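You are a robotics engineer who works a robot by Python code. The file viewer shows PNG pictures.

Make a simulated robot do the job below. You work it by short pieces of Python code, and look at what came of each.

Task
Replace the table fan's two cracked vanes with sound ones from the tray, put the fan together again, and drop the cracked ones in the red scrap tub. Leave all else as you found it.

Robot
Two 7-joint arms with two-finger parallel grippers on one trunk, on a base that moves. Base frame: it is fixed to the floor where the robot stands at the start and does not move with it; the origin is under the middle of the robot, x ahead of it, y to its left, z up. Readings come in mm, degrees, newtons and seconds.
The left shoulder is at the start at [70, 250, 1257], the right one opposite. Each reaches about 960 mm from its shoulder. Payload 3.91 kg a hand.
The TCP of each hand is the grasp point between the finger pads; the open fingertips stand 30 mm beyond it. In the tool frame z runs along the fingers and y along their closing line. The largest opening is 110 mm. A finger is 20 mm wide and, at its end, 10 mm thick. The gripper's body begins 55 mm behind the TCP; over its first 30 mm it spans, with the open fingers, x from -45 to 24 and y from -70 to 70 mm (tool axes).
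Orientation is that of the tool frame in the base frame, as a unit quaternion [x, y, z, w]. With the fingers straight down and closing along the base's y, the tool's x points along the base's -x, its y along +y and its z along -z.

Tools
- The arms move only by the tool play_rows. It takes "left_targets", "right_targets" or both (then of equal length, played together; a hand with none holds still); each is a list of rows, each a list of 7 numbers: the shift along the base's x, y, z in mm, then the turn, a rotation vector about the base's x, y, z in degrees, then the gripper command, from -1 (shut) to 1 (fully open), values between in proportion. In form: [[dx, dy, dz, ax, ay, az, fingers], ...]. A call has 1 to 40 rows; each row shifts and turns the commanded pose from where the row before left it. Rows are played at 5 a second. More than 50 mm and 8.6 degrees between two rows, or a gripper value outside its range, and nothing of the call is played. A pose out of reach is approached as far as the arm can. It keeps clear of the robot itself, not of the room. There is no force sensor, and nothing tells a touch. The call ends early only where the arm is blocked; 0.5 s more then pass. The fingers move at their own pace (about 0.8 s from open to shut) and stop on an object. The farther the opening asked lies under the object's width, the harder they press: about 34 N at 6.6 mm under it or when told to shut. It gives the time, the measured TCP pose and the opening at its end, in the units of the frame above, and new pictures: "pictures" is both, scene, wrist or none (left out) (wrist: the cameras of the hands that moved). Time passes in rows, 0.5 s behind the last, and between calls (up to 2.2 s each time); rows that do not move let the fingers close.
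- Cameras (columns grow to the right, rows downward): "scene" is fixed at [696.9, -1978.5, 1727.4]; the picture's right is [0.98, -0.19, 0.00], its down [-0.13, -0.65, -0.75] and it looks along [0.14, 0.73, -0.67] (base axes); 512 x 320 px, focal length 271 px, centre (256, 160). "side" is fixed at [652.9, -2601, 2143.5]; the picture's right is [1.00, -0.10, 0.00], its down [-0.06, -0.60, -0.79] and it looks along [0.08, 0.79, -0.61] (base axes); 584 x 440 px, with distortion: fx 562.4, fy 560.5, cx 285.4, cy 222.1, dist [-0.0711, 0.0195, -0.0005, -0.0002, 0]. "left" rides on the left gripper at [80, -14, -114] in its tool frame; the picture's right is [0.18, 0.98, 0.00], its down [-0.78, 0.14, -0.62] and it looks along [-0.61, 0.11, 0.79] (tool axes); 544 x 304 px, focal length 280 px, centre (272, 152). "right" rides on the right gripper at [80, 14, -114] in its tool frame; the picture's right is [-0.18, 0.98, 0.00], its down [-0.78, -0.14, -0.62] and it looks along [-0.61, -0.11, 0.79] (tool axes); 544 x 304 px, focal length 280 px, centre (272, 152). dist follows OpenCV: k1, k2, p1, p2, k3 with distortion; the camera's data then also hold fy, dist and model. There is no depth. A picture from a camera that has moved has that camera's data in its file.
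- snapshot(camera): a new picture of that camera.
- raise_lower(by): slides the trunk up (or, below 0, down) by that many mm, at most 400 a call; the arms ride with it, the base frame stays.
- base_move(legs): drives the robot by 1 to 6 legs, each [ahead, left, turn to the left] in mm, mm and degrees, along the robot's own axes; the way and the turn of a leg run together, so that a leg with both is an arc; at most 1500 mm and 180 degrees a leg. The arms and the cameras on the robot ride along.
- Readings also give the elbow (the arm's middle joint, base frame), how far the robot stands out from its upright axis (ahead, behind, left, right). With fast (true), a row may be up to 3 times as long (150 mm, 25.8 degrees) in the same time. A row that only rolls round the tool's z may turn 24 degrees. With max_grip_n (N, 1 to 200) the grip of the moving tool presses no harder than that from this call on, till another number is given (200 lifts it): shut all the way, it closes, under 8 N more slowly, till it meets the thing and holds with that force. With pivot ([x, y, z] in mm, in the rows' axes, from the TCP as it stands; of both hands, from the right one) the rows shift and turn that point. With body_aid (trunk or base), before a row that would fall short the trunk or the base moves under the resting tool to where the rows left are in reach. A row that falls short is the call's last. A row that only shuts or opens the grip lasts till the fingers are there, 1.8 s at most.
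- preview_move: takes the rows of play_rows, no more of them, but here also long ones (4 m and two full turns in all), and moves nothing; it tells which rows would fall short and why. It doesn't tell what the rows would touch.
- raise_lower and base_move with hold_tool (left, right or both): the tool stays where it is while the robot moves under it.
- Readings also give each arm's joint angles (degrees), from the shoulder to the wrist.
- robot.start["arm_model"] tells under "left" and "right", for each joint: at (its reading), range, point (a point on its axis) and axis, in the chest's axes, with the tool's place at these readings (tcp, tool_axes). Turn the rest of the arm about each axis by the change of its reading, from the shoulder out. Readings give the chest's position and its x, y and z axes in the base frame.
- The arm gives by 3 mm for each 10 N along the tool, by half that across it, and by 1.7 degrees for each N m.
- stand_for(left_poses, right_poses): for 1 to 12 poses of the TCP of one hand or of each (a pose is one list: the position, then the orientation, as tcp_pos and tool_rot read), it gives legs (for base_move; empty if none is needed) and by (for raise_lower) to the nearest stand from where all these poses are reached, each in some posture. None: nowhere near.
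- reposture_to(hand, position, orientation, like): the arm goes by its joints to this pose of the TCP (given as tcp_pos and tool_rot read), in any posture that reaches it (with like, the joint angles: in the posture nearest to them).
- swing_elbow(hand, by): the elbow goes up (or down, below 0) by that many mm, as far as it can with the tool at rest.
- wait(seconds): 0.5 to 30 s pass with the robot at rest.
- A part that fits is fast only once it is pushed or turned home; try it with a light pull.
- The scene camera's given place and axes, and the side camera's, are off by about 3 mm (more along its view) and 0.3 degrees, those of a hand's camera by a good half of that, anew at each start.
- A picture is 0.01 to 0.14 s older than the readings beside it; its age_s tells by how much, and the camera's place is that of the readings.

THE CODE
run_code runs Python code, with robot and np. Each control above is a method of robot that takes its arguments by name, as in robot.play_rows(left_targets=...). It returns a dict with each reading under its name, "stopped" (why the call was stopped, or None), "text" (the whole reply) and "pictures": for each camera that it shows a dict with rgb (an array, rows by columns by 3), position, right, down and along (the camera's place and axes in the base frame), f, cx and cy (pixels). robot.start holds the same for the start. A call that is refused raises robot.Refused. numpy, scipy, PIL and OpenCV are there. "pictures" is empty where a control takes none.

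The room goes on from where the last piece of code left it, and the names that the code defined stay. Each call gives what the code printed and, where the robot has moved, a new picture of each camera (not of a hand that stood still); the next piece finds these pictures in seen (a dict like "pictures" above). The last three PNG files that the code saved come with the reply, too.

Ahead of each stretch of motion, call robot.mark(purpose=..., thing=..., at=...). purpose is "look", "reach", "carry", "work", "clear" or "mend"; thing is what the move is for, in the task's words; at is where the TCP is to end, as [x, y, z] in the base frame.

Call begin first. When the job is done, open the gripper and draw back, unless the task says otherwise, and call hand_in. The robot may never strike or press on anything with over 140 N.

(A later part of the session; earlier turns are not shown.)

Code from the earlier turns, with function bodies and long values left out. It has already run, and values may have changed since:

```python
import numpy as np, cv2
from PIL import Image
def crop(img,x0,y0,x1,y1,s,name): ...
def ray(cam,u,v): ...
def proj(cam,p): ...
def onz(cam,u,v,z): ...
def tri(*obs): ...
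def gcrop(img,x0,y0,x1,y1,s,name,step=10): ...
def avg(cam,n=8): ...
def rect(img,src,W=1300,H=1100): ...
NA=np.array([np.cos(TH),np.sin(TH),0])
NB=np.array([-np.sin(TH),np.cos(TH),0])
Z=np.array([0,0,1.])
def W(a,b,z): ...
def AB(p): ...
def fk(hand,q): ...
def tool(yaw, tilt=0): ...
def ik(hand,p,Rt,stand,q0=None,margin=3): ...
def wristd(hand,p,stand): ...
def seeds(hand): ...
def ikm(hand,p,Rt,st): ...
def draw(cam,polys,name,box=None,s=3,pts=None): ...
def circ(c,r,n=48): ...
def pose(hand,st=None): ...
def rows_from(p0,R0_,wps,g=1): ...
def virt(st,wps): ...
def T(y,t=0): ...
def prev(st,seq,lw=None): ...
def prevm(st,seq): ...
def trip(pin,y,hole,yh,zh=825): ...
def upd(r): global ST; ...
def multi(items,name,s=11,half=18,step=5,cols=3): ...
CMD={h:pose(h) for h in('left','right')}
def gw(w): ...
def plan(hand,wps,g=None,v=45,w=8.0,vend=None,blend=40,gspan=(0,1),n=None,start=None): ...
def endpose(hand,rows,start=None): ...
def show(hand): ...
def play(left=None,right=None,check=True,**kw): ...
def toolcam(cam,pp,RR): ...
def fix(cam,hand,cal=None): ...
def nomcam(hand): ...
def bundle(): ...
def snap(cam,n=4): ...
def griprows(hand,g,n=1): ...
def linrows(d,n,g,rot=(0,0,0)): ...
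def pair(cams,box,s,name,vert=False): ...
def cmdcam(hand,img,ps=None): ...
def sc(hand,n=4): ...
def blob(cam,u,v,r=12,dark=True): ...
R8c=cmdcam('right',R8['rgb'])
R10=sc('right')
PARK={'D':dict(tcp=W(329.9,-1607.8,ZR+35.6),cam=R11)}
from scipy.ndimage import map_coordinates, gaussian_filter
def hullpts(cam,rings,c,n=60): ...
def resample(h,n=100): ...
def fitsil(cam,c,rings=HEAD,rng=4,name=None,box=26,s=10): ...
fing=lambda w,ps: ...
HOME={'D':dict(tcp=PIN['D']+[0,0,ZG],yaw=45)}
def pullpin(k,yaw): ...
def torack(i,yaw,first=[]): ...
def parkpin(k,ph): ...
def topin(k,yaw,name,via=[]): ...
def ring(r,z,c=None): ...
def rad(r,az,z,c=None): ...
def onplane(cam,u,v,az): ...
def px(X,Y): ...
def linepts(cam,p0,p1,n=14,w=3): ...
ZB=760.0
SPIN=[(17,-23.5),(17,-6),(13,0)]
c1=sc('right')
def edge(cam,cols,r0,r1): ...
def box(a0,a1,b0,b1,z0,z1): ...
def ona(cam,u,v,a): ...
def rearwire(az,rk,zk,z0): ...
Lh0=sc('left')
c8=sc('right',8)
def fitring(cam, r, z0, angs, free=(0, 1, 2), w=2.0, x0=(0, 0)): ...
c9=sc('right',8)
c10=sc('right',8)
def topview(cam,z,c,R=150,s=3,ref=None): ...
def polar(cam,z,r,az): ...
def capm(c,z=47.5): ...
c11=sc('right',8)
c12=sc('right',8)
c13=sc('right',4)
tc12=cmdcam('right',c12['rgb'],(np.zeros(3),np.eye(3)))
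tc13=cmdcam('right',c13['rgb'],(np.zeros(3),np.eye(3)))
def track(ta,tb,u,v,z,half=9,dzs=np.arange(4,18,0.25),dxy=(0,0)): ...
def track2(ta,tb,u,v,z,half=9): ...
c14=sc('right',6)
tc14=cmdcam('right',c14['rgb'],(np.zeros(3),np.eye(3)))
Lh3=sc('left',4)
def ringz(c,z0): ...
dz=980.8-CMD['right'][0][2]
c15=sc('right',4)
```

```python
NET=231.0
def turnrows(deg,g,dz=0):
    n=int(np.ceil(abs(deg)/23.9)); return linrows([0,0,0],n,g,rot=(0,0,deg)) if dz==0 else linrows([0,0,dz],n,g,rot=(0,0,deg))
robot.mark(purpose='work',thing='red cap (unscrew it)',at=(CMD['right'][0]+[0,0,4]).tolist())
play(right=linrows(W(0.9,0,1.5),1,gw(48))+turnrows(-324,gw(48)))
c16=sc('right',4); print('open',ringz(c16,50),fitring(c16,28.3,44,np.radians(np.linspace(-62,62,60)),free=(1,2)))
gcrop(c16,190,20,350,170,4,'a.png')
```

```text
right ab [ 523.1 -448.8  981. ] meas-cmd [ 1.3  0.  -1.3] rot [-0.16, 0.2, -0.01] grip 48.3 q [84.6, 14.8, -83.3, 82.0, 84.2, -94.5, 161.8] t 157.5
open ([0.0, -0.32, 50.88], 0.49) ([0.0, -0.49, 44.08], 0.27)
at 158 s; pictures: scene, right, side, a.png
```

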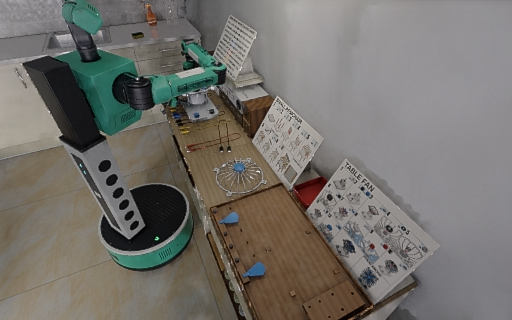

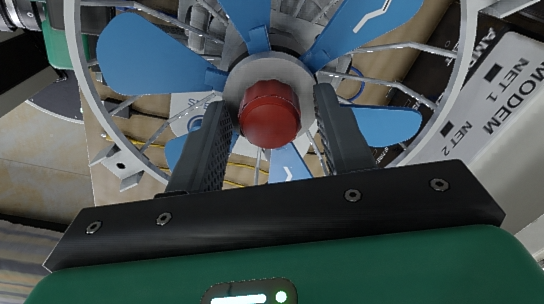

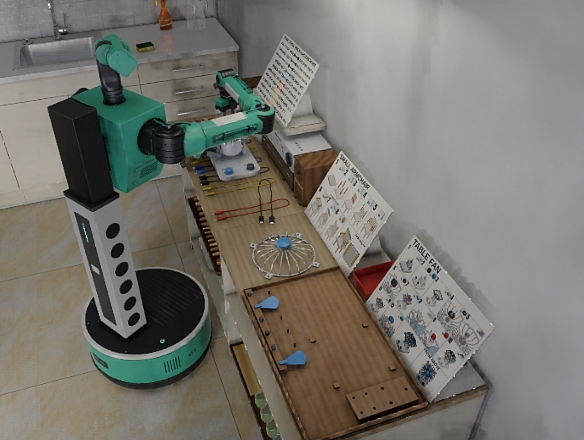

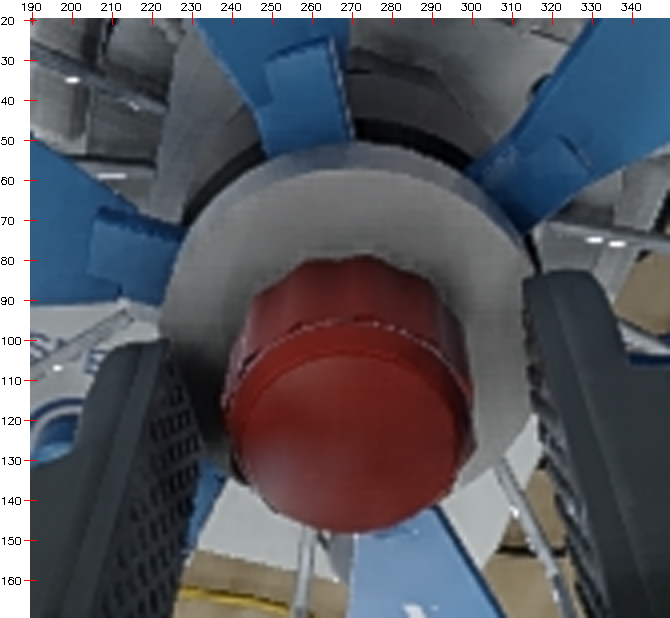

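```python
PA=np.radians(np.linspace(-62,62,60))
play(right=griprows('right',-1)+linrows([0,0,2.5],1,-1)+turnrows(162,-1,0.6))
c17=sc('right',4); print(ringz(c17,51.5),fitring(c17,28.3,44,PA,free=(1,2)))
play(right=turnrows(162,-1,0.6)); NET+=324
c18=sc('right',4); print(ringz(c18,52),fitring(c18,28.3,44,PA,free=(1,2)))
pair([c17,c18],(190,20,350,170),4,'a.png')
```

```text
right ab [ 519.6 -448.1  981.8] meas-cmd [-2.1  0.8 -3.6] rot [0.13, -0.22, -0.03] grip 32.7 q [86.5, 14.9, -85.9, 82.4, 85.7, -92.6, 0.4] t 160.0
([0.0, -0.02, 52.21], 0.49) ([0.0, 0.51, 44.89], 0.26)
right ab [ 522.3 -448.   982.8] meas-cmd [ 0.6  0.9 -3.2] rot [-0.32, -0.02, 0.08] grip 32.7 q [89.1, 15.0, -89.1, 82.1, 89.1, -90.5, -161.9] t 161.7
([0.0, -0.16, 52.7], 0.51) ([0.0, -0.89, 42.84], 0.33)
at 162 s; pictures: scene, right, side, a.png
```

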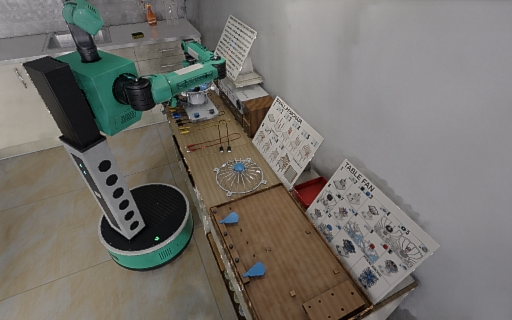

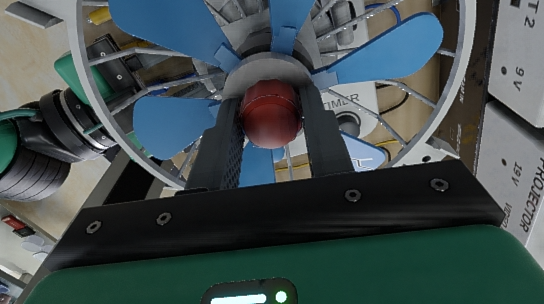

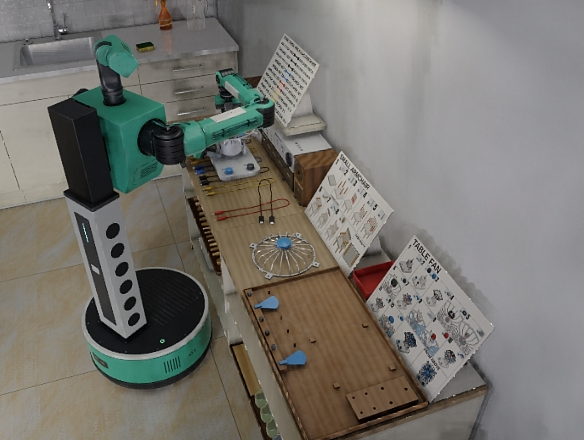

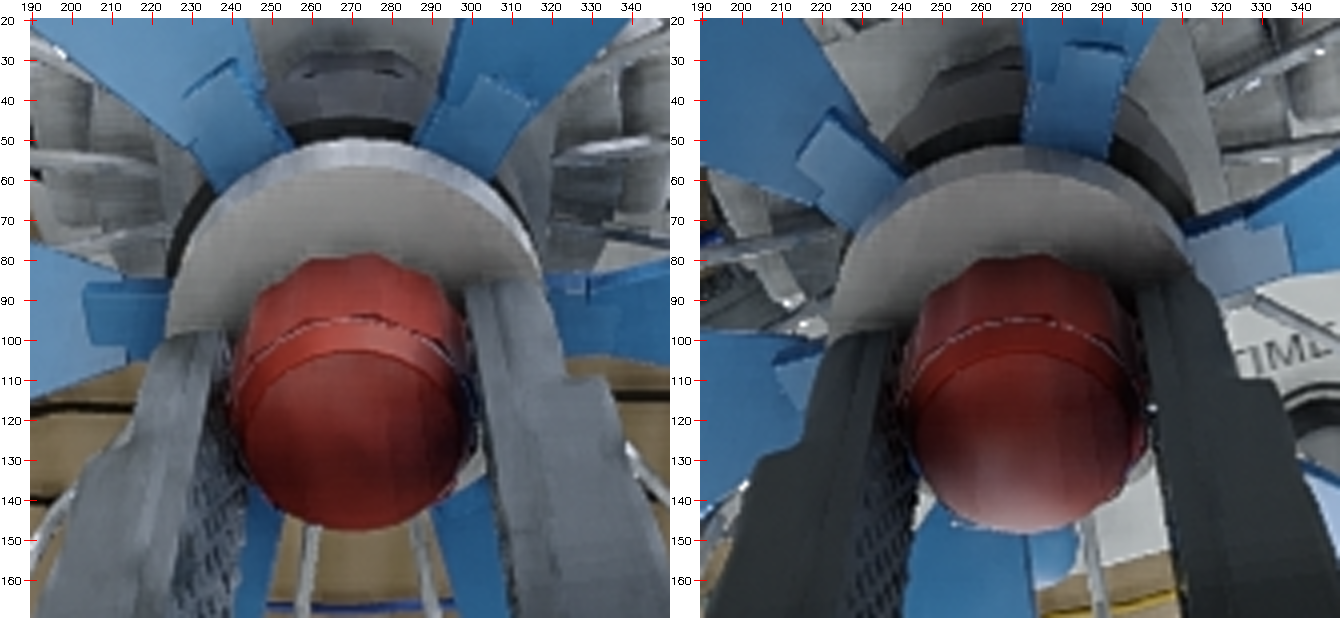

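```python
def stroke(parts=3):
    global NET
    play(right=linrows([0,0,-2.5],1,gw(48))+griprows('right',gw(48))+turnrows(-324,gw(48)))
    c=sc('right',2); z0=ringz(c,52.5)[0][2]; print('open ring',z0)
    play(right=griprows('right',-1)+linrows([0,0,2.5],1,-1)+turnrows(324/parts,-1,1.2/parts)); NET+=324/parts
    for k in range(parts):
        c=sc('right',2); z=ringz(c,z0+1+k*.5)[0][2]; print('NET',NET,'ring',z,'rise',round(z-z0,2))
        if z-z0>2.2+(k+1)*1.2/parts-0.3 or k==parts-1: break
        play(right=turnrows(324/parts,-1,1.2/parts)); NET+=324/parts
    return c
c19=stroke(2)
gcrop(c19,190,20,350,170,4,'a.png')
```

```text
right ab [ 521.7 -448.7  982.4] meas-cmd [-0.   0.2 -1.1] rot [-0.15, -0.06, -0.12] grip 47.7 q [85.1, 14.7, -82.9, 82.3, 84.3, -95.0, 162.3] t 165.4
open ring 52.48
right ab [ 522.3 -448.5  982.6] meas-cmd [ 0.5  0.3 -4. ] rot [0.1, -0.06, 0.07] grip 32.5 q [88.1, 15.1, -86.9, 82.3, 87.7, -92.2, 0.2] t 168.1
NET 717.0 ring 52.75 rise 0.27
right ab [ 520.8 -448.7  983.3] meas-cmd [-0.9  0.2 -3.9] rot [-0.17, 0.15, -0.09] grip 32.5 q [88.8, 15.0, -88.1, 82.2, 88.5, -91.4, -161.6] t 169.9
NET 879.0 ring 53.33 rise 0.85
at 170 s; pictures: scene, side, a.png
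```

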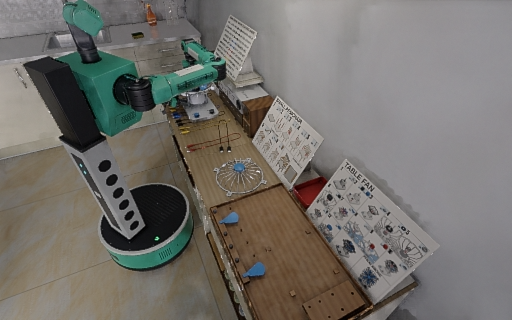

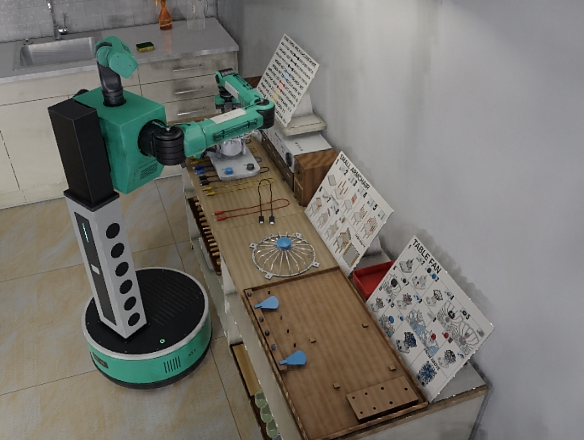

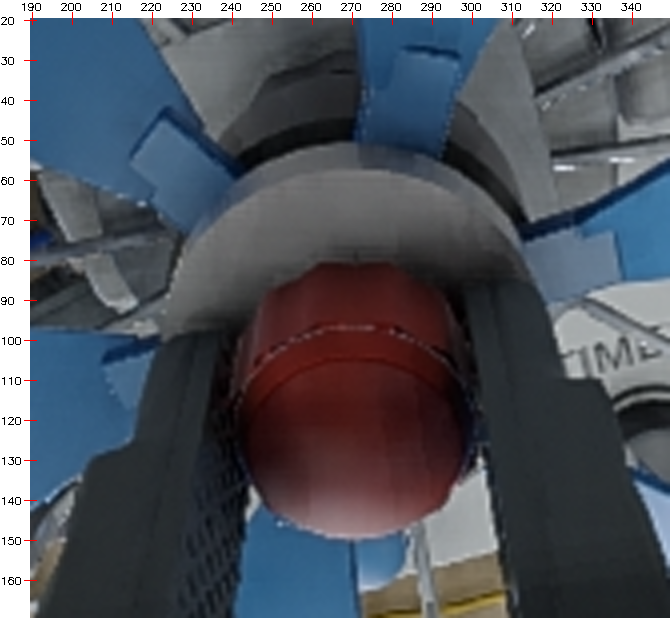

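```python
def stroke():
    global NET
    play(right=linrows([0,0,-2.5],1,gw(48))+griprows('right',gw(48))+turnrows(-324,gw(48)))
    c=sc('right',2); z0=ringz(c,CMD['right'][0][2]-931.3)[0][2]
    play(right=griprows('right',-1)+linrows([0,0,2.5],1,-1)+turnrows(324,-1,1.05)); NET+=324
    c=sc('right',2); z=ringz(c,z0+2)[0][2]; print('NET',NET,'ring',z0,z,'rise',round(z-z0,2))
    return c,z-z0
for k in range(2):
    c20,rise=stroke()
    if rise>2.3: break
gcrop(c20,190,20,350,170,4,'a.png')
```

```text
right ab [ 523.8 -449.5  982.4] meas-cmd [ 2.  -0.7 -2.3] rot [0.09, 0.21, -0.01] grip 48.1 q [84.8, 14.8, -82.5, 82.0, 84.1, -95.2, 161.8] t 173.6
right ab [ 520.9 -449.   985.2] meas-cmd [-0.8 -0.1 -3.1] rot [-0.01, 0.16, 0.31] grip 32.0 q [88.8, 15.1, -88.1, 82.2, 88.7, -91.4, -162.1] t 177.5
NET 1203.0 ring 53.11 54.1 rise 0.99
right ab [ 521.  -448.9  986.1] meas-cmd [-0.8 -0.   0.3] rot [-0.12, 0.3, -0.12] grip 48.2 q [85.3, 14.7, -82.8, 81.9, 84.7, -95.3, 162.0] t 181.1
right ab [ 521.6 -449.1  988.7] meas-cmd [-0.1 -0.2 -0.6] rot [0.08, -0.08, 0.24] grip 32.6 q [88.4, 15.0, -87.5, 82.2, 88.0, -91.7, -161.9] t 185.1
NET 1527.0 ring 55.46 59.54 rise 4.08
at 185 s; pictures: scene, right, side, a.png
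```

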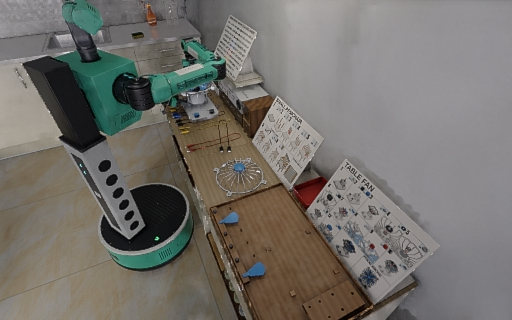

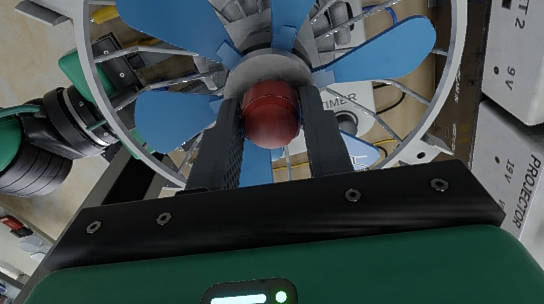

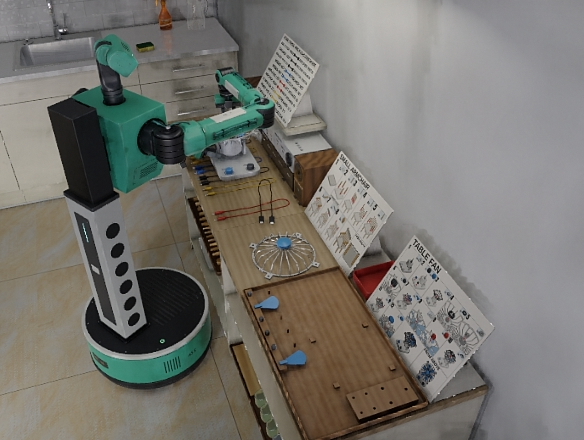

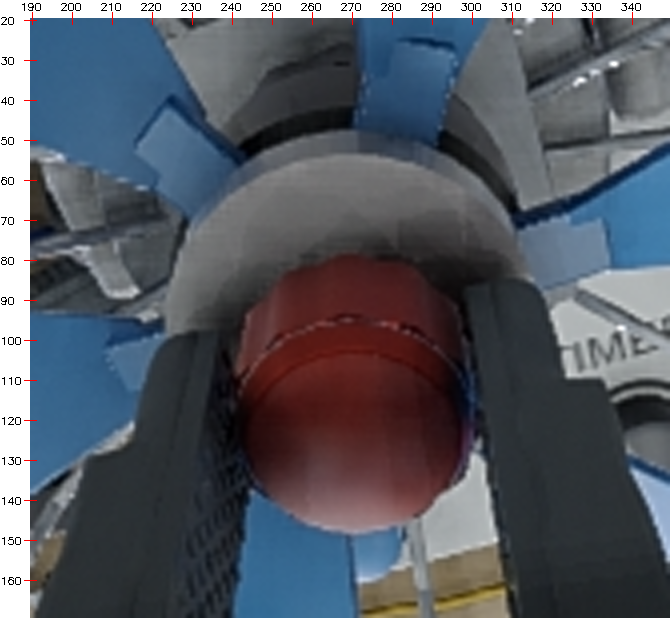

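```python
print('in hand',fitring(c20,13.8,10.5,np.radians(np.linspace(-80,80,60)),free=(1,2)),fitring(c20,16.8,33,np.radians(np.linspace(-50,50,60)),free=(1,2)),fitring(c1,16.8,34,np.radians(np.linspace(-50,50,60)),free=(1,2)))
HOME['spin'].update(free_tcp=CMD['right'][0].copy(),free_cam=c20)
CP=W(605,-1020,ZB+33.5)
robot.mark(purpose='carry',thing='red cap to the bench',at=CP.tolist())
p0=CMD['right'][0].copy()
play(right=linrows([0,0,16],3,-1)+[[0,0,4.,0,0,-8,-1]]+turnrows(-223,-1)+linrows([0,0,25],2,-1))
c21=sc('right',6); gcrop(c21,190,0,350,150,6,'a.png'); print(AB(c21['meas']['position']-c21['position']))
```

```text
in hand ([0.0, -0.14, 9.04], 0.38) ([0.0, 0.01, 31.95], 0.93) ([0.0, -0.32, 33.41], 0.54)
right ab [ 521.6 -449.  1033.4] meas-cmd [-0.2 -0.1 -0.9] rot [0.15, -0.06, 0.07] grip 32.6 q [91.4, 14.8, -84.6, 81.9, 90.1, -95.7, 69.2] t 188.6
[ 1.4  1.  -1. ]
at 189 s; pictures: scene, right, side, a.png
```

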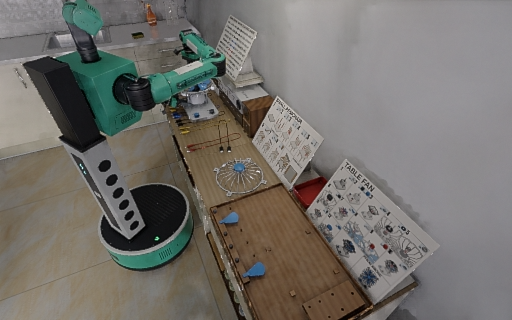

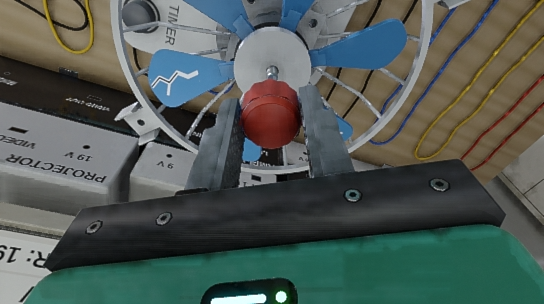

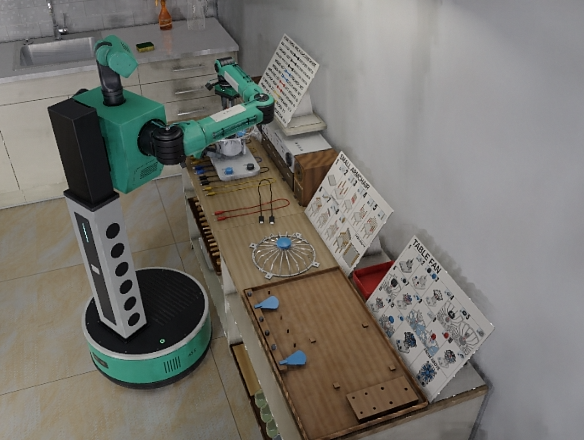

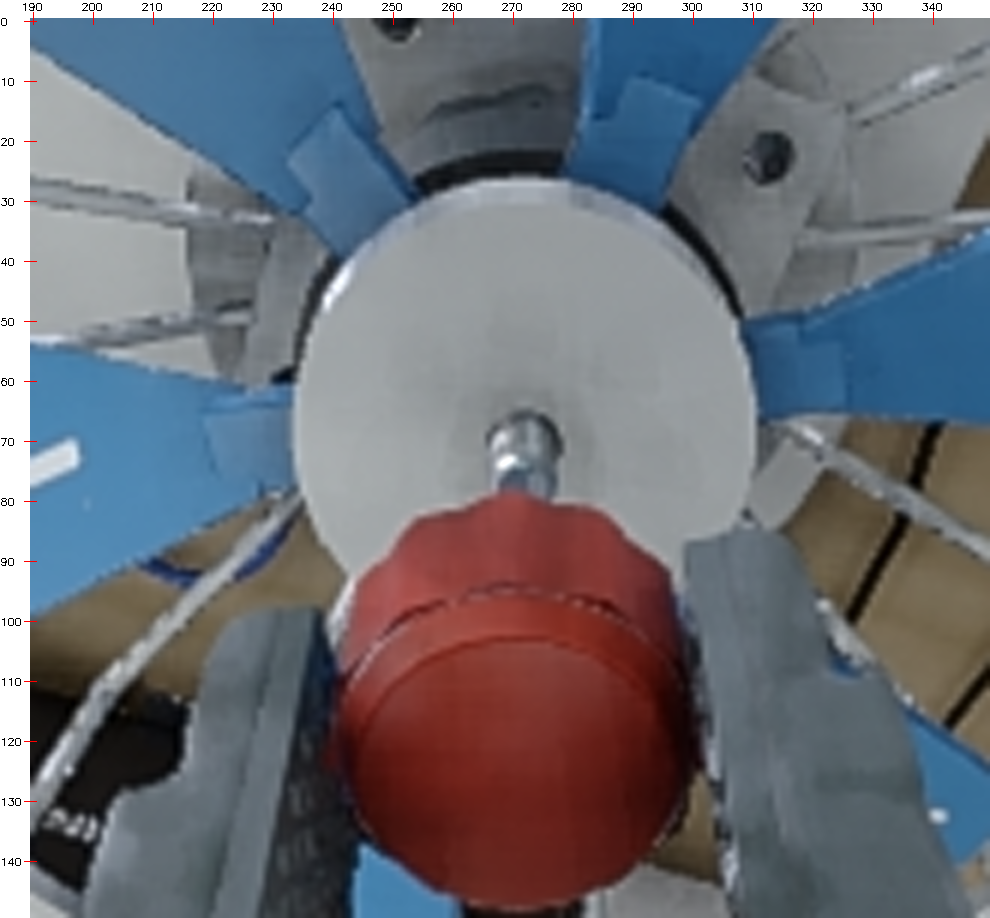

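```python
CP=W(605,-1020,793)
play(right=plan('right',[(CMD['right'][0]+W(10,-40,25),T(30)),(W(560,-760,1030),T(30)),(CP+W(-10,30,110),T(30)),(CP+[0,0,60],T(30)),(CP+[0,0,10],T(30))],blend=50,v=42))
c=sc('right',2); dev=(pose('right')[0]-CMD['right'][0]+c['meas']['position']-c['position'])/2; print(AB(dev))
CP[2]=ZB+32-dev[2]
play(right=plan('right',[(CP,T(30))],v=5))
c22=sc('right',2)
robot.mark(purpose='clear',thing='red cap',at=(CP+[0,0,35]).tolist())
play(right=griprows('right',gw(52))+linrows([0,0,12],1,gw(52))+linrows([0,0,23],1,gw(52)))
c23=sc('right',4); PARK['spin']=dict(tcp=CP.copy(),cam=c23,head=fitsil(c23,np.r_[CP[:2],ZB+23.5-dev[2]],SPIN,name='a.png',box=50,s=5)); print(AB(PARK['spin']['head']))
```

```text
right ab [  604.6 -1017.7   805.1] meas-cmd [-0.4  2.3  2.1] rot [-0.06, -0.15, 0.17] grip 32.6 q [65.0, 90.1, -94.0, 112.7, 77.8, -63.4, 27.5] t 193.6
[0.3 1.5 1.6]
right ab [  604.3 -1019.9   789.4] meas-cmd [-0.7  0.1 -1. ] rot [-0.11, -0.04, 0.17] grip 32.6 q [63.8, 89.2, -94.7, 111.6, 77.0, -61.6, 27.8] t 194.9
right ab [  605.  -1019.4   824.1] meas-cmd [-0.   0.6 -1.3] rot [-0.06, -0.15, 0.32] grip 52.5 q [65.6, 91.4, -91.6, 114.1, 79.2, -66.1, 26.9] t 196.1
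[  605.1 -1021.2   781.9]
at 196 s; pictures: scene, right, side, a.png
```

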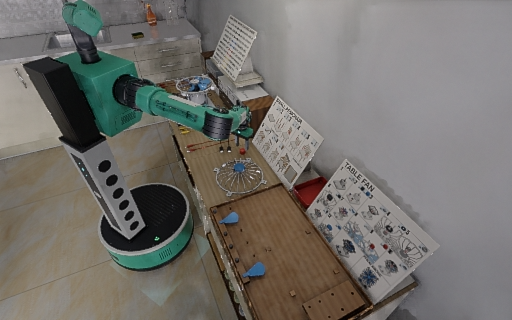

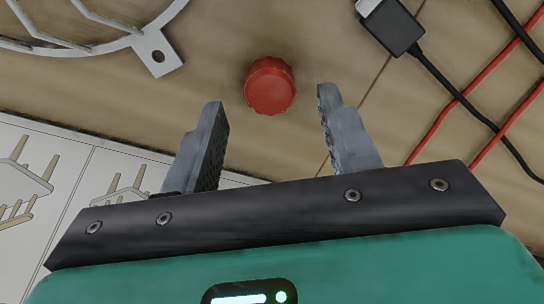

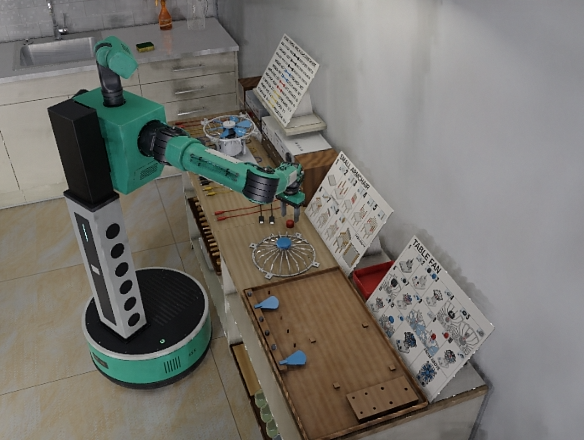

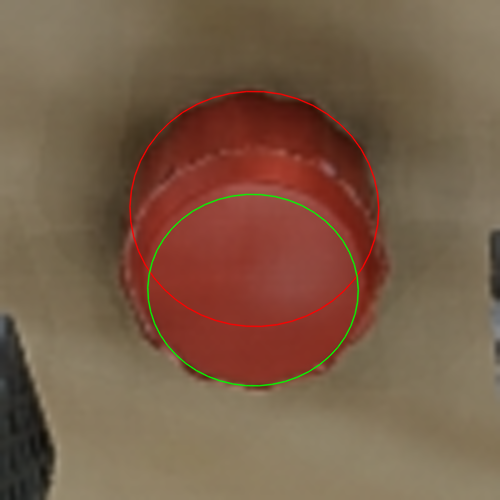

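```python
FC=W(521.6,-448.8,0)
robot.mark(purpose='reach',thing='white plate over the vanes',at=(FC+[0,0,971]).tolist())
play(right=plan('right',[(CP+W(-10,30,130),T(27)),(W(560,-760,1030),T(12)),(FC+W(5,-40,1045),T(0)),(FC+[0,0,1040],T(0)),(FC+[0,0,1000],T(0))],g=gw(72),blend=45))
def devs(c): return (pose('right')[0]-CMD['right'][0]+c['meas']['position']-c['position'])/2
c=sc('right',4); d=devs(c); print(AB(d))
PLATE=[(28.3,-10.5),(28.3,0)]
pp_=fitsil(c,FC+[0,0,948-d[2]],PLATE,name='a.png',box=60,s=6); print(AB(pp_))
RP0=c
```

```text
right ab [ 521.  -447.4  999.7] meas-cmd [-0.6  1.4 -0.3] rot [-0.24, 0.08, 0.1] grip 72.4 q [85.6, 14.6, -81.9, 82.2, 84.8, -96.3, 99.1] t 200.9
[-0.2  1.  -0.5]
[ 523.  -448.9  948.5]
at 201 s; pictures: scene, right, side, a.png
```

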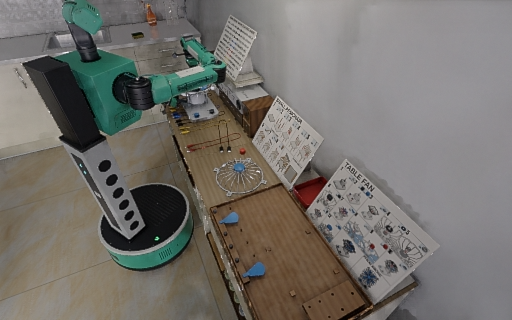

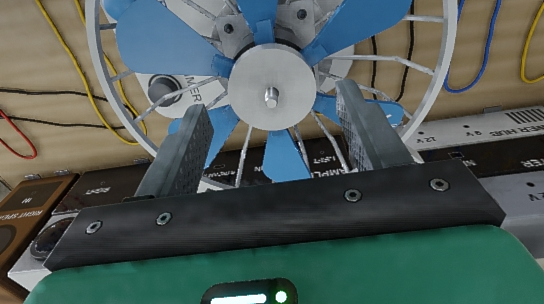

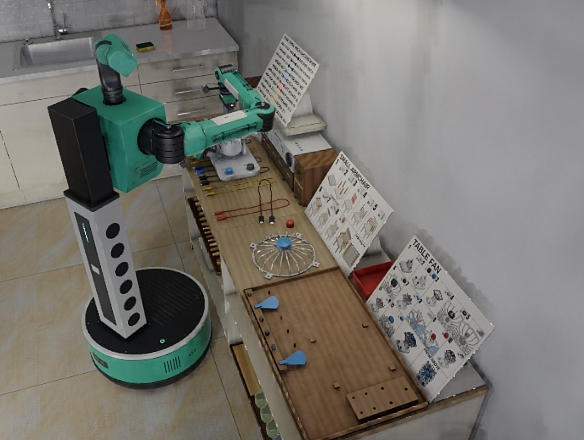

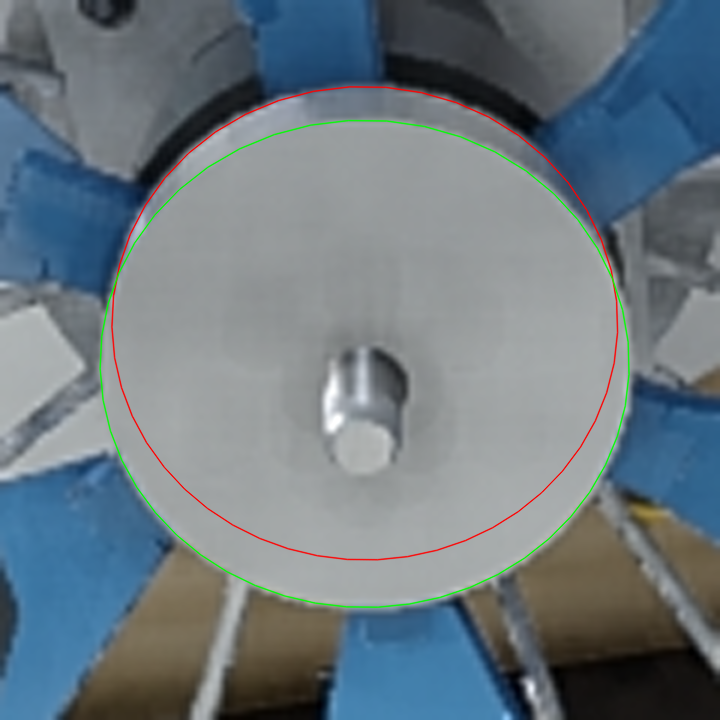

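```python
tg=W(522.6,-448.5,970.6)
play(right=plan('right',[(tg+[0,0,15],T(0)),(tg,T(0))],g=gw(66),v=12,blend=4))
c=sc('right',2); d=devs(c); q=fitsil(c,np.r_[tg[:2],948-d[2]],PLATE); e=CMD['right'][1].T@(q-tg); print(AB(d),'tool',e)
corr=CMD['right'][1]@np.array([e[0],e[1],0]) if np.hypot(e[0],e[1])>0.7 else np.zeros(3); tg=tg+corr
play(right=(linrows(corr,1,gw(62)) if corr.any() else [])+griprows('right',-1))
c1p=sc('right',4); HOME['plate']=dict(tcp=tg.copy(),cam=c1p,meas=pose('right')[0],yaw=0)
robot.mark(purpose='work',thing='white plate (lift it off the shaft)',at=(tg+[0,0,35]).tolist())
play(right=linrows([0,0,8],3,-1))
c=sc('right',2); d=devs(c); print(AB(d))
if d[2]>-3.5:
    play(right=linrows([0,0,14],2,-1)+linrows([0,0,20],2,-1))
    c=sc('right',4); HOME['plate']['cam_up']=c
pair([c1p,c],(190,10,350,170),4,'a.png')
```

```text
right ab [ 523.7 -448.   971.9] meas-cmd [1.1 0.5 1.3] rot [-0.14, 0.21, 0.1] grip 66.3 q [83.5, 14.7, -83.6, 81.6, 83.2, -93.7, 98.4] t 202.2
[1.4 0.4 0.5] tool [ 0.5 -0.4 23.1]
right ab [ 522.8 -448.2  971.9] meas-cmd [0.2 0.3 1.3] rot [0.21, 0.14, 0.1] grip 55.1 q [83.4, 14.9, -83.5, 82.0, 82.9, -93.5, 98.6] t 203.3
right ab [ 521.8 -448.3  978. ] meas-cmd [-0.8  0.2 -0.6] rot [0.21, 0.14, 0.1] grip 55.1 q [83.9, 14.8, -83.1, 82.0, 83.3, -94.1, 98.6] t 204.2
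[ 0.4 -0.2 -0.8]
right ab [ 523.5 -448.4 1011.7] meas-cmd [ 0.9  0.1 -0.9] rot [0.21, 0.14, 0.1] grip 55.1 q [86.1, 14.7, -81.2, 82.0, 85.1, -96.8, 98.8] t 205.4
at 205 s; pictures: scene, right, side, a.png
```

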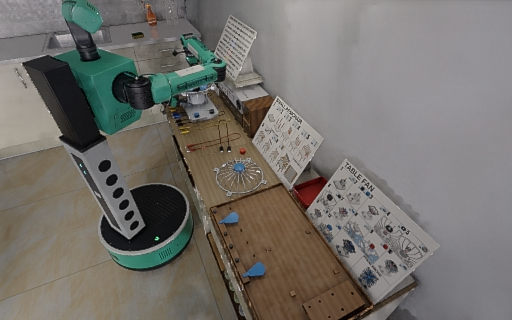

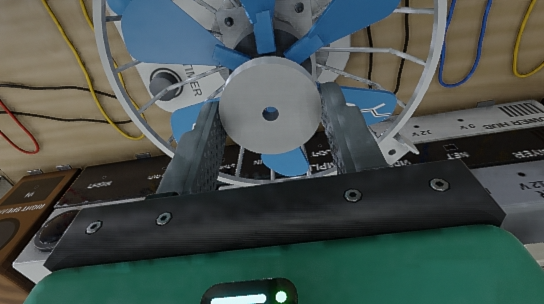

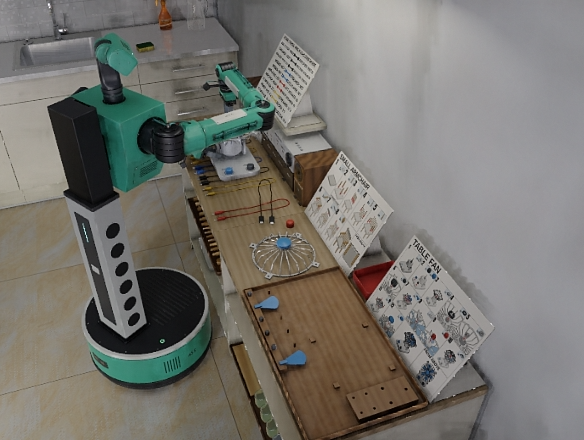

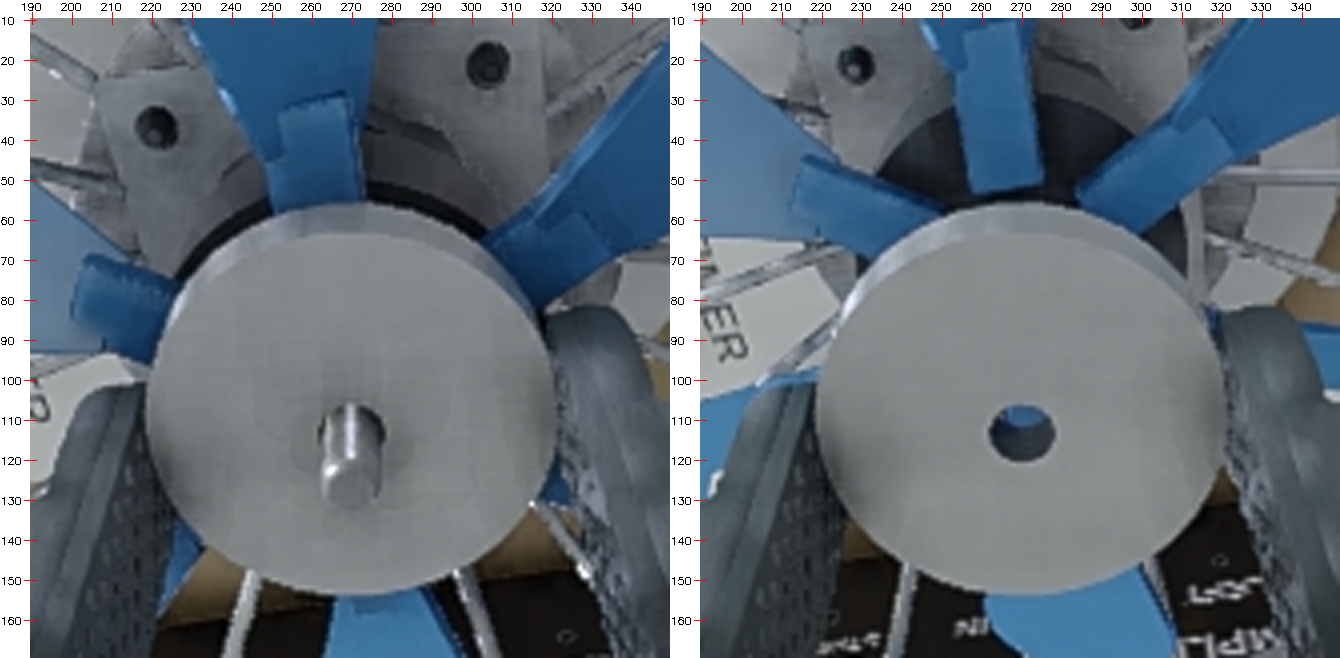

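```python
print(fitring(c,28.3,23.3,np.radians(np.linspace(0,350,80)),free=(0,1,2)))
PP=W(440,-1005,794.3)
robot.mark(purpose='carry',thing='white plate to the bench',at=PP.tolist())
play(right=plan('right',[(CMD['right'][0]+W(10,-40,30),T(0)),(W(540,-760,1020),T(0)),(PP+W(25,20,110),T(0)),(PP+[0,0,60],T(0)),(PP+[0,0,10],T(0))],blend=50,v=42))
c=sc('right',2); print(AB(devs(c)))
play(right=plan('right',[(PP,T(0))],v=5))
c24=sc('right',2); print(AB(devs(c24)),fitring(c24,28.3,23.3,np.radians(np.linspace(0,350,80)),free=(0,1,2)))
robot.mark(purpose='clear',thing='white plate',at=(PP+[0,0,35]).tolist())
play(right=griprows('right',gw(72))+linrows([0,0,12],1,gw(72))+linrows([0,0,23],1,gw(72)))
c25=sc('right',4); PARK['plate']=dict(tcp=PP.copy(),cam=c25,head=fitsil(c25,np.r_[PP[:2],ZB+11],PLATE,name='a.png',box=60,s=5)); print(AB(PARK['plate']['head']))
```

```text
([1.72, -0.11, 20.18], 0.6)
right ab [  441.9 -1003.5   804. ] meas-cmd [ 1.9  1.5 -0.3] rot [-0.14, 0.21, 0.1] grip 55.1 q [56.1, 97.3, -99.2, 137.0, 58.6, -59.0, 80.3] t 210.4
[ 1.9  0.8 -0.4]
right ab [  441.2 -1004.7   793.5] meas-cmd [ 1.2  0.3 -0.8] rot [-0.16, 0.33, 0.1] grip 55.1 q [55.3, 96.2, -100.0, 136.2, 57.1, -58.1, 81.3] t 211.5
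[ 1.3 -0.2 -0.5] ([1.81, -0.1, 20.2], 0.61)
right ab [  439.3 -1004.    830.1] meas-cmd [-0.7  1.   0.8] rot [-0.16, 0.33, 0.1] grip 71.8 q [57.0, 100.0, -95.9, 139.4, 62.5, -61.7, 78.2] t 212.8
[  437.  -1004.6   771. ]
at 213 s; pictures: scene, right, side, a.png
```

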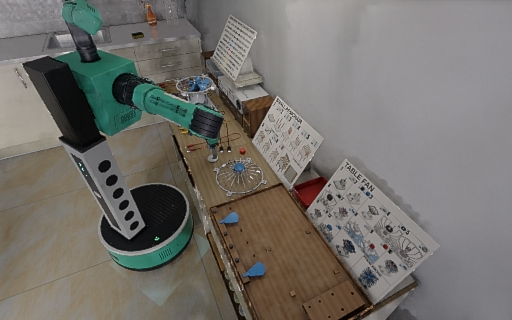

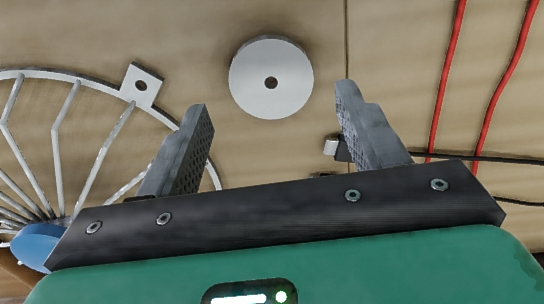

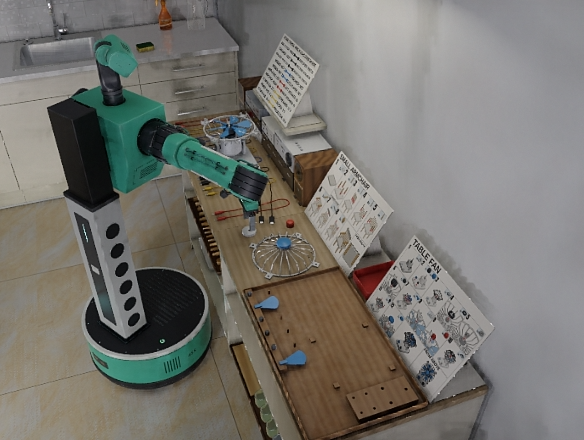

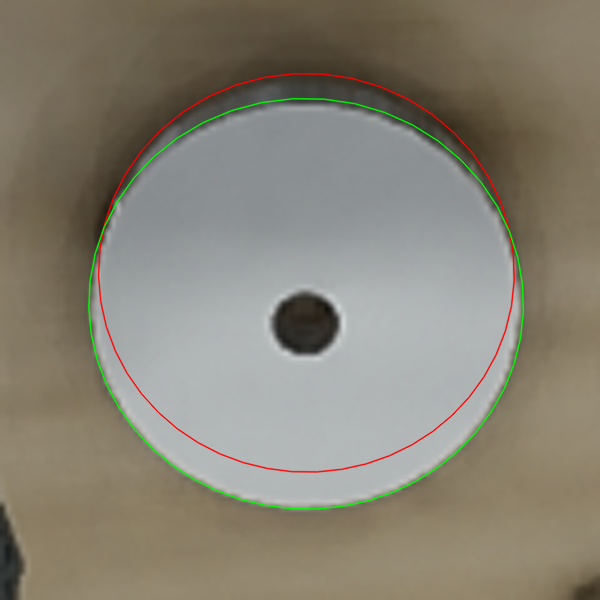

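```python
def topv(cam,z,c,Ra,Rb,s=8,grid=10,flip=False):
    A,B=np.meshgrid(np.arange(Ra[1],Ra[0],-1/s),np.arange(Rb[1],Rb[0],-1/s),indexing='ij'); Pw=c[None,None,:]+A[...,None]*NA+B[...,None]*NB+np.array([0,0,z])
    uv=proj(cam,Pw.reshape(-1,3)).reshape(A.shape+(2,)).astype(np.float32); im=cv2.remap(cam['rgb'],uv[...,0],uv[...,1],cv2.INTER_CUBIC)
    for a in range(-200,200,grid):
        if Ra[0]<a<Ra[1]: y=int((Ra[1]-a)*s); cv2.line(im,(0,y),(10,y),(255,255,0),1); cv2.putText(im,str(a),(12,y+4),0,.4,(255,255,0),1)
        if Rb[0]<a<Rb[1]: x=int((Rb[1]-a)*s); cv2.line(im,(x,0),(x,10),(255,255,0),1); cv2.putText(im,str(a),(x-8,22),0,.4,(255,255,0),1)
    return im
V1=W(330.2,-1423,0); V5=W(330.6,-1669,0)
ims=[topv(cm,793,cc,(-20,95),(-35,35),s=6) for cm,cc in[(PARK['B']['cam'],V1),(PARK['C']['cam'],V1),(R8c,V5),(R10,V5)]]
Image.fromarray(np.hstack(ims)).save('a.png')
Image.fromarray(topv(HOME['plate']['cam_up'],937.6,W(522.6,-448.5,0),(-50,10),(-60,60),s=10)).save('b.png')
multi([(PARK['B']['cam'],362,80),(PARK['C']['cam'],188,108),(PARK['A']['cam'],468,62),(R10,175,130),(PARK['B']['cam'],32,135),(PARK['A']['cam'],105,120)],'c.png',8,28,10,3)
```

```text
at 213 s; pictures: a.png, b.png, c.png
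```

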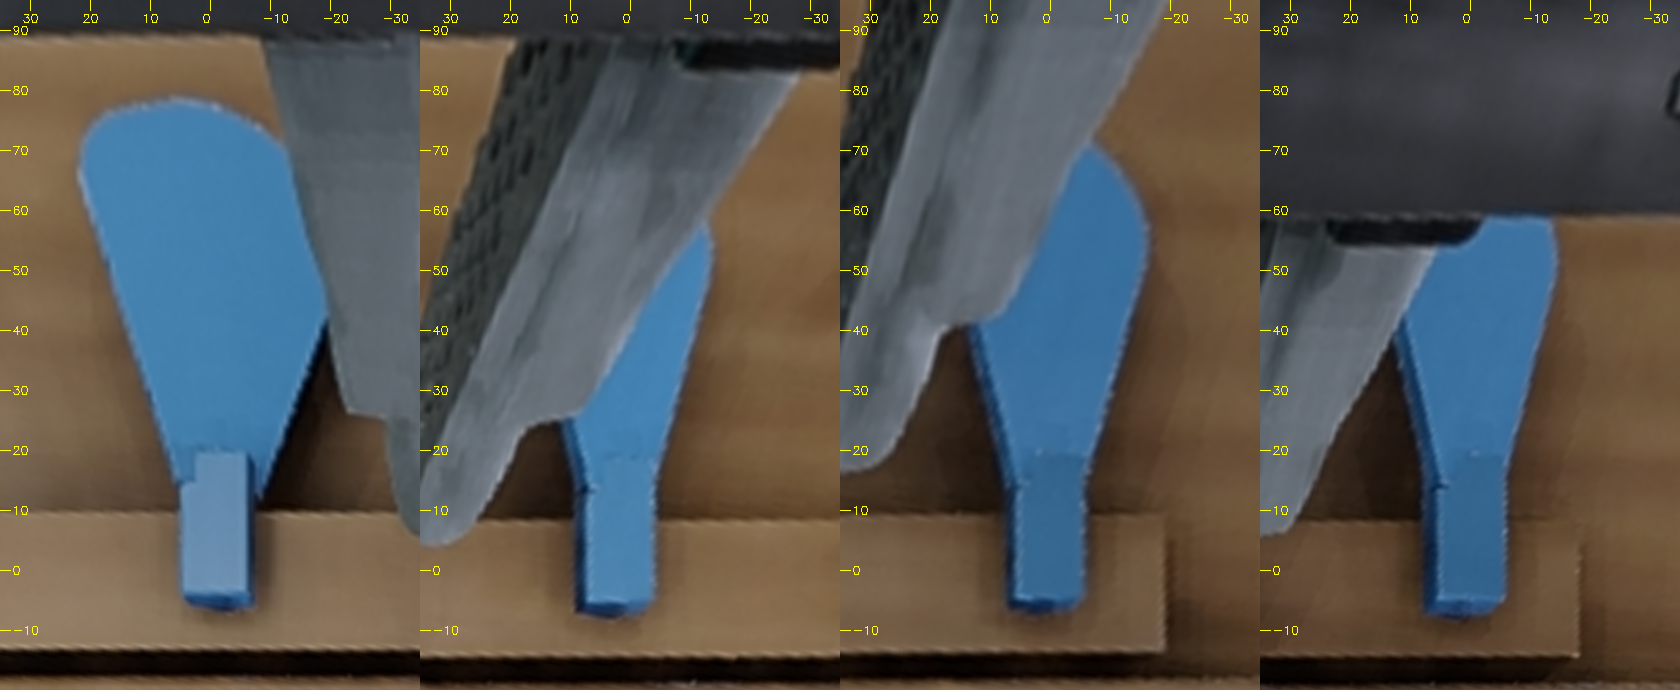

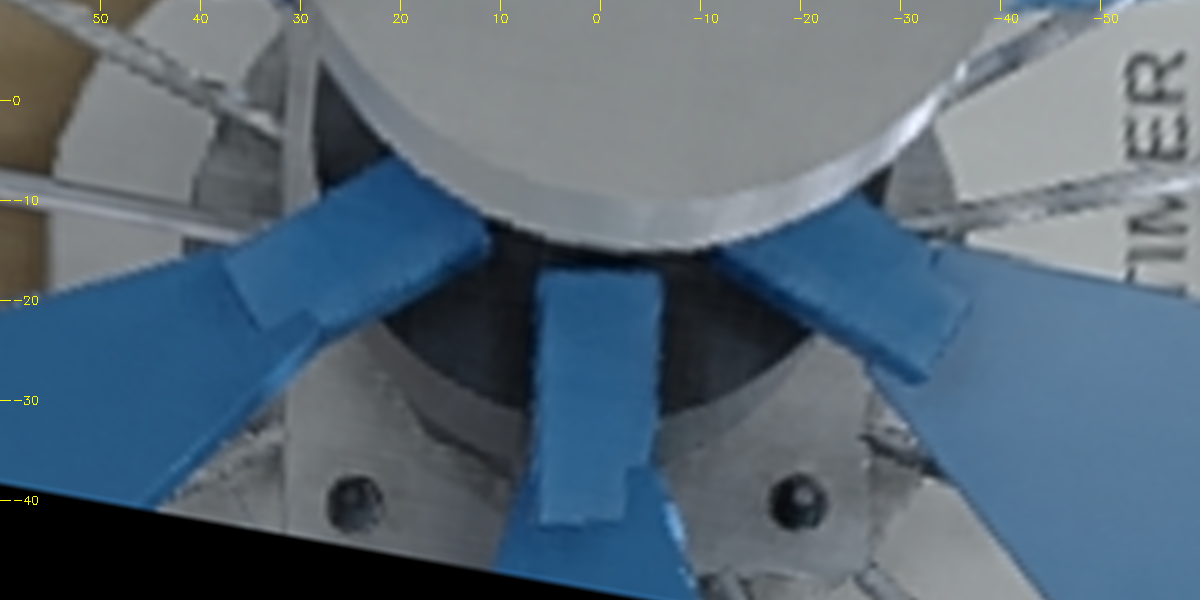

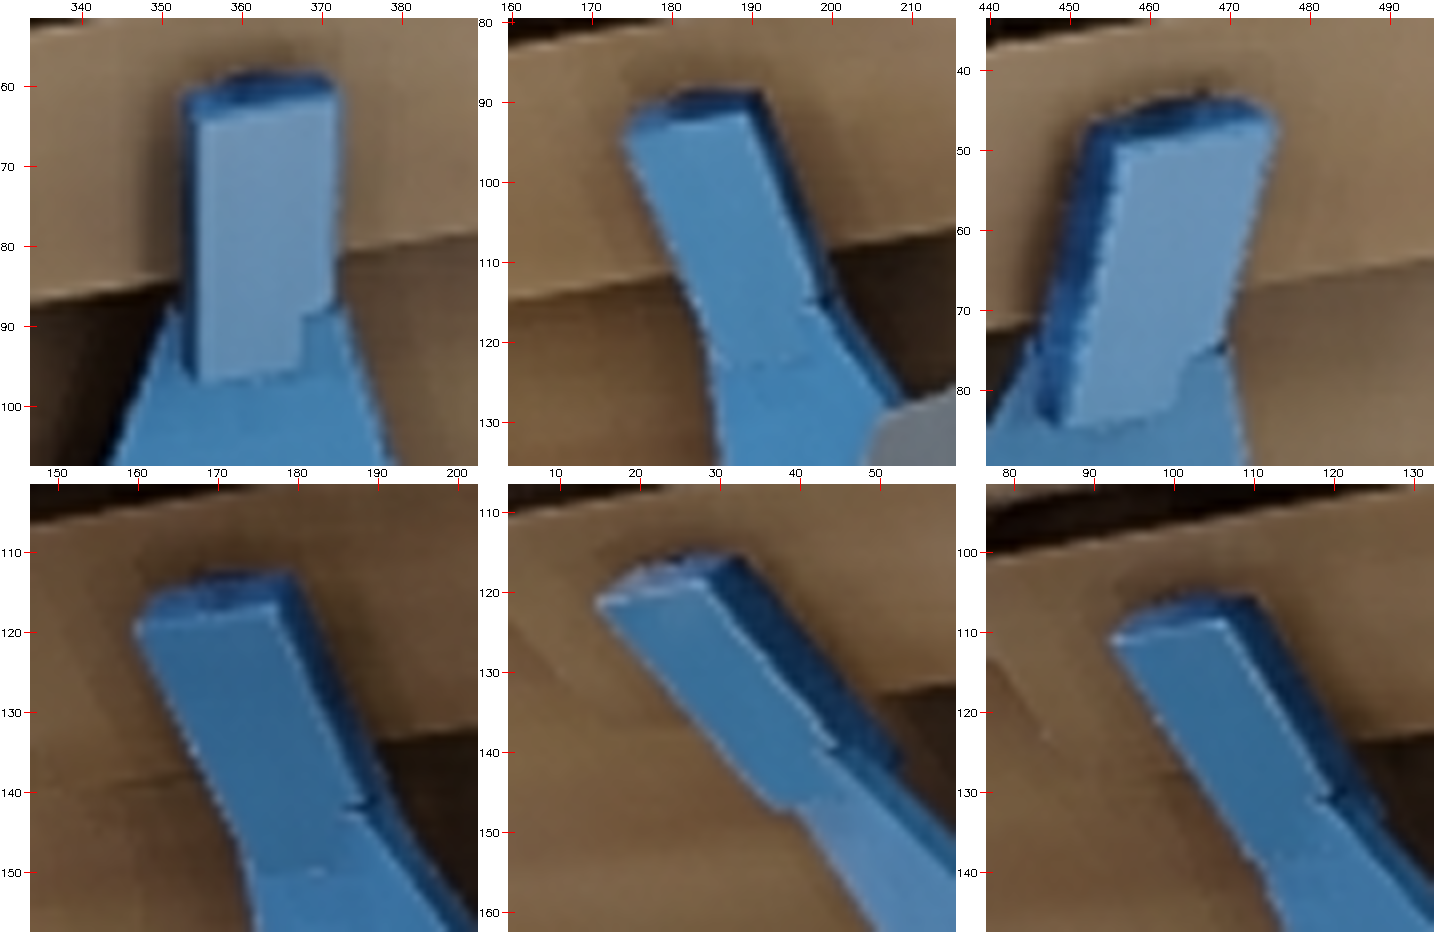

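```python
FC=W(522.2,-448.6,0); RGR=28.5; AZ1=-59.5
g1=rad(RGR,AZ1,962.4,FC)
robot.mark(purpose='reach',thing='first cracked vane',at=g1.tolist())
play(right=plan('right',[(PP+W(25,20,130),T(-5)),(W(540,-760,1020),T(-35)),(g1+W(3,-40,75),T(AZ1)),(g1+[0,0,70],T(AZ1)),(g1+[0,0,28],T(AZ1))],g=gw(30),blend=45))
RV0=c=sc('right',6); d=devs(c); print(AB(d))
def topr(cam,z,c,az,Rx,Ry,s=8,grid=10):
    ex=W(np.cos(np.radians(az)),np.sin(np.radians(az)),0); ey=np.cross(Z,ex)
    A,B=np.meshgrid(np.arange(Rx[1],Rx[0],-1/s),np.arange(Ry[1],Ry[0],-1/s),indexing='ij'); Pw=c[None,None,:]+A[...,None]*ex+B[...,None]*ey+np.array([0,0,z])
    uv=proj(cam,Pw.reshape(-1,3)).reshape(A.shape+(2,)).astype(np.float32); im=cv2.remap(cam['rgb'],uv[...,0],uv[...,1],cv2.INTER_CUBIC)
    for a in range(-200,200,grid):
        if Rx[0]<a<Rx[1]: y=int((Rx[1]-a)*s); cv2.line(im,(0,y),(10,y),(255,255,0),1); cv2.putText(im,str(a),(12,y+4),0,.4,(255,255,0),1)
        if Ry[0]<a<Ry[1]: x=int((Ry[1]-a)*s); cv2.line(im,(x,0),(x,10),(255,255,0),1); cv2.putText(im,str(a),(x-8,22),0,.4,(255,255,0),1)
    def ln(p,q,col): cv2.line(im,(int(round((Ry[1]-p[1])*s)),int(round((Rx[1]-p[0])*s))),(int(round((Ry[1]-q[1])*s)),int(round((Rx[1]-q[0])*s))),col,1,cv2.LINE_AA)
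    return im,ln
def roots(ln,ks=range(6),col=(255,0,0)):
    for k in ks:
        Rr=np.array([[np.cos(k*np.pi/3),-np.sin(k*np.pi/3)],[np.sin(k*np.pi/3),np.cos(k*np.pi/3)]]); q=[Rr@np.array(t) for t in[(16.5,-5.8),(41.5,-5.8),(41.5,5.8),(16.5,5.8),(16.5,-5.8)]]
        for a,b in zip(q,q[1:]): ln(a,b,col)
im,ln=topr(c,937.6-d[2],FC,AZ1,(-48,60),(-55,55),s=9); roots(ln); Image.fromarray(im).save('a.png')
```

```text
right ab [ 535.6 -472.1  989.9] meas-cmd [-1.1  1.  -0.5] rot [-0.27, 0.24, -0.13] grip 30.7 q [83.9, 18.2, -81.5, 84.7, 83.7, -96.0, 157.4] t 217.9
[-0.4  1.1 -0.4]
at 218 s; pictures: scene, right, side, a.png
```

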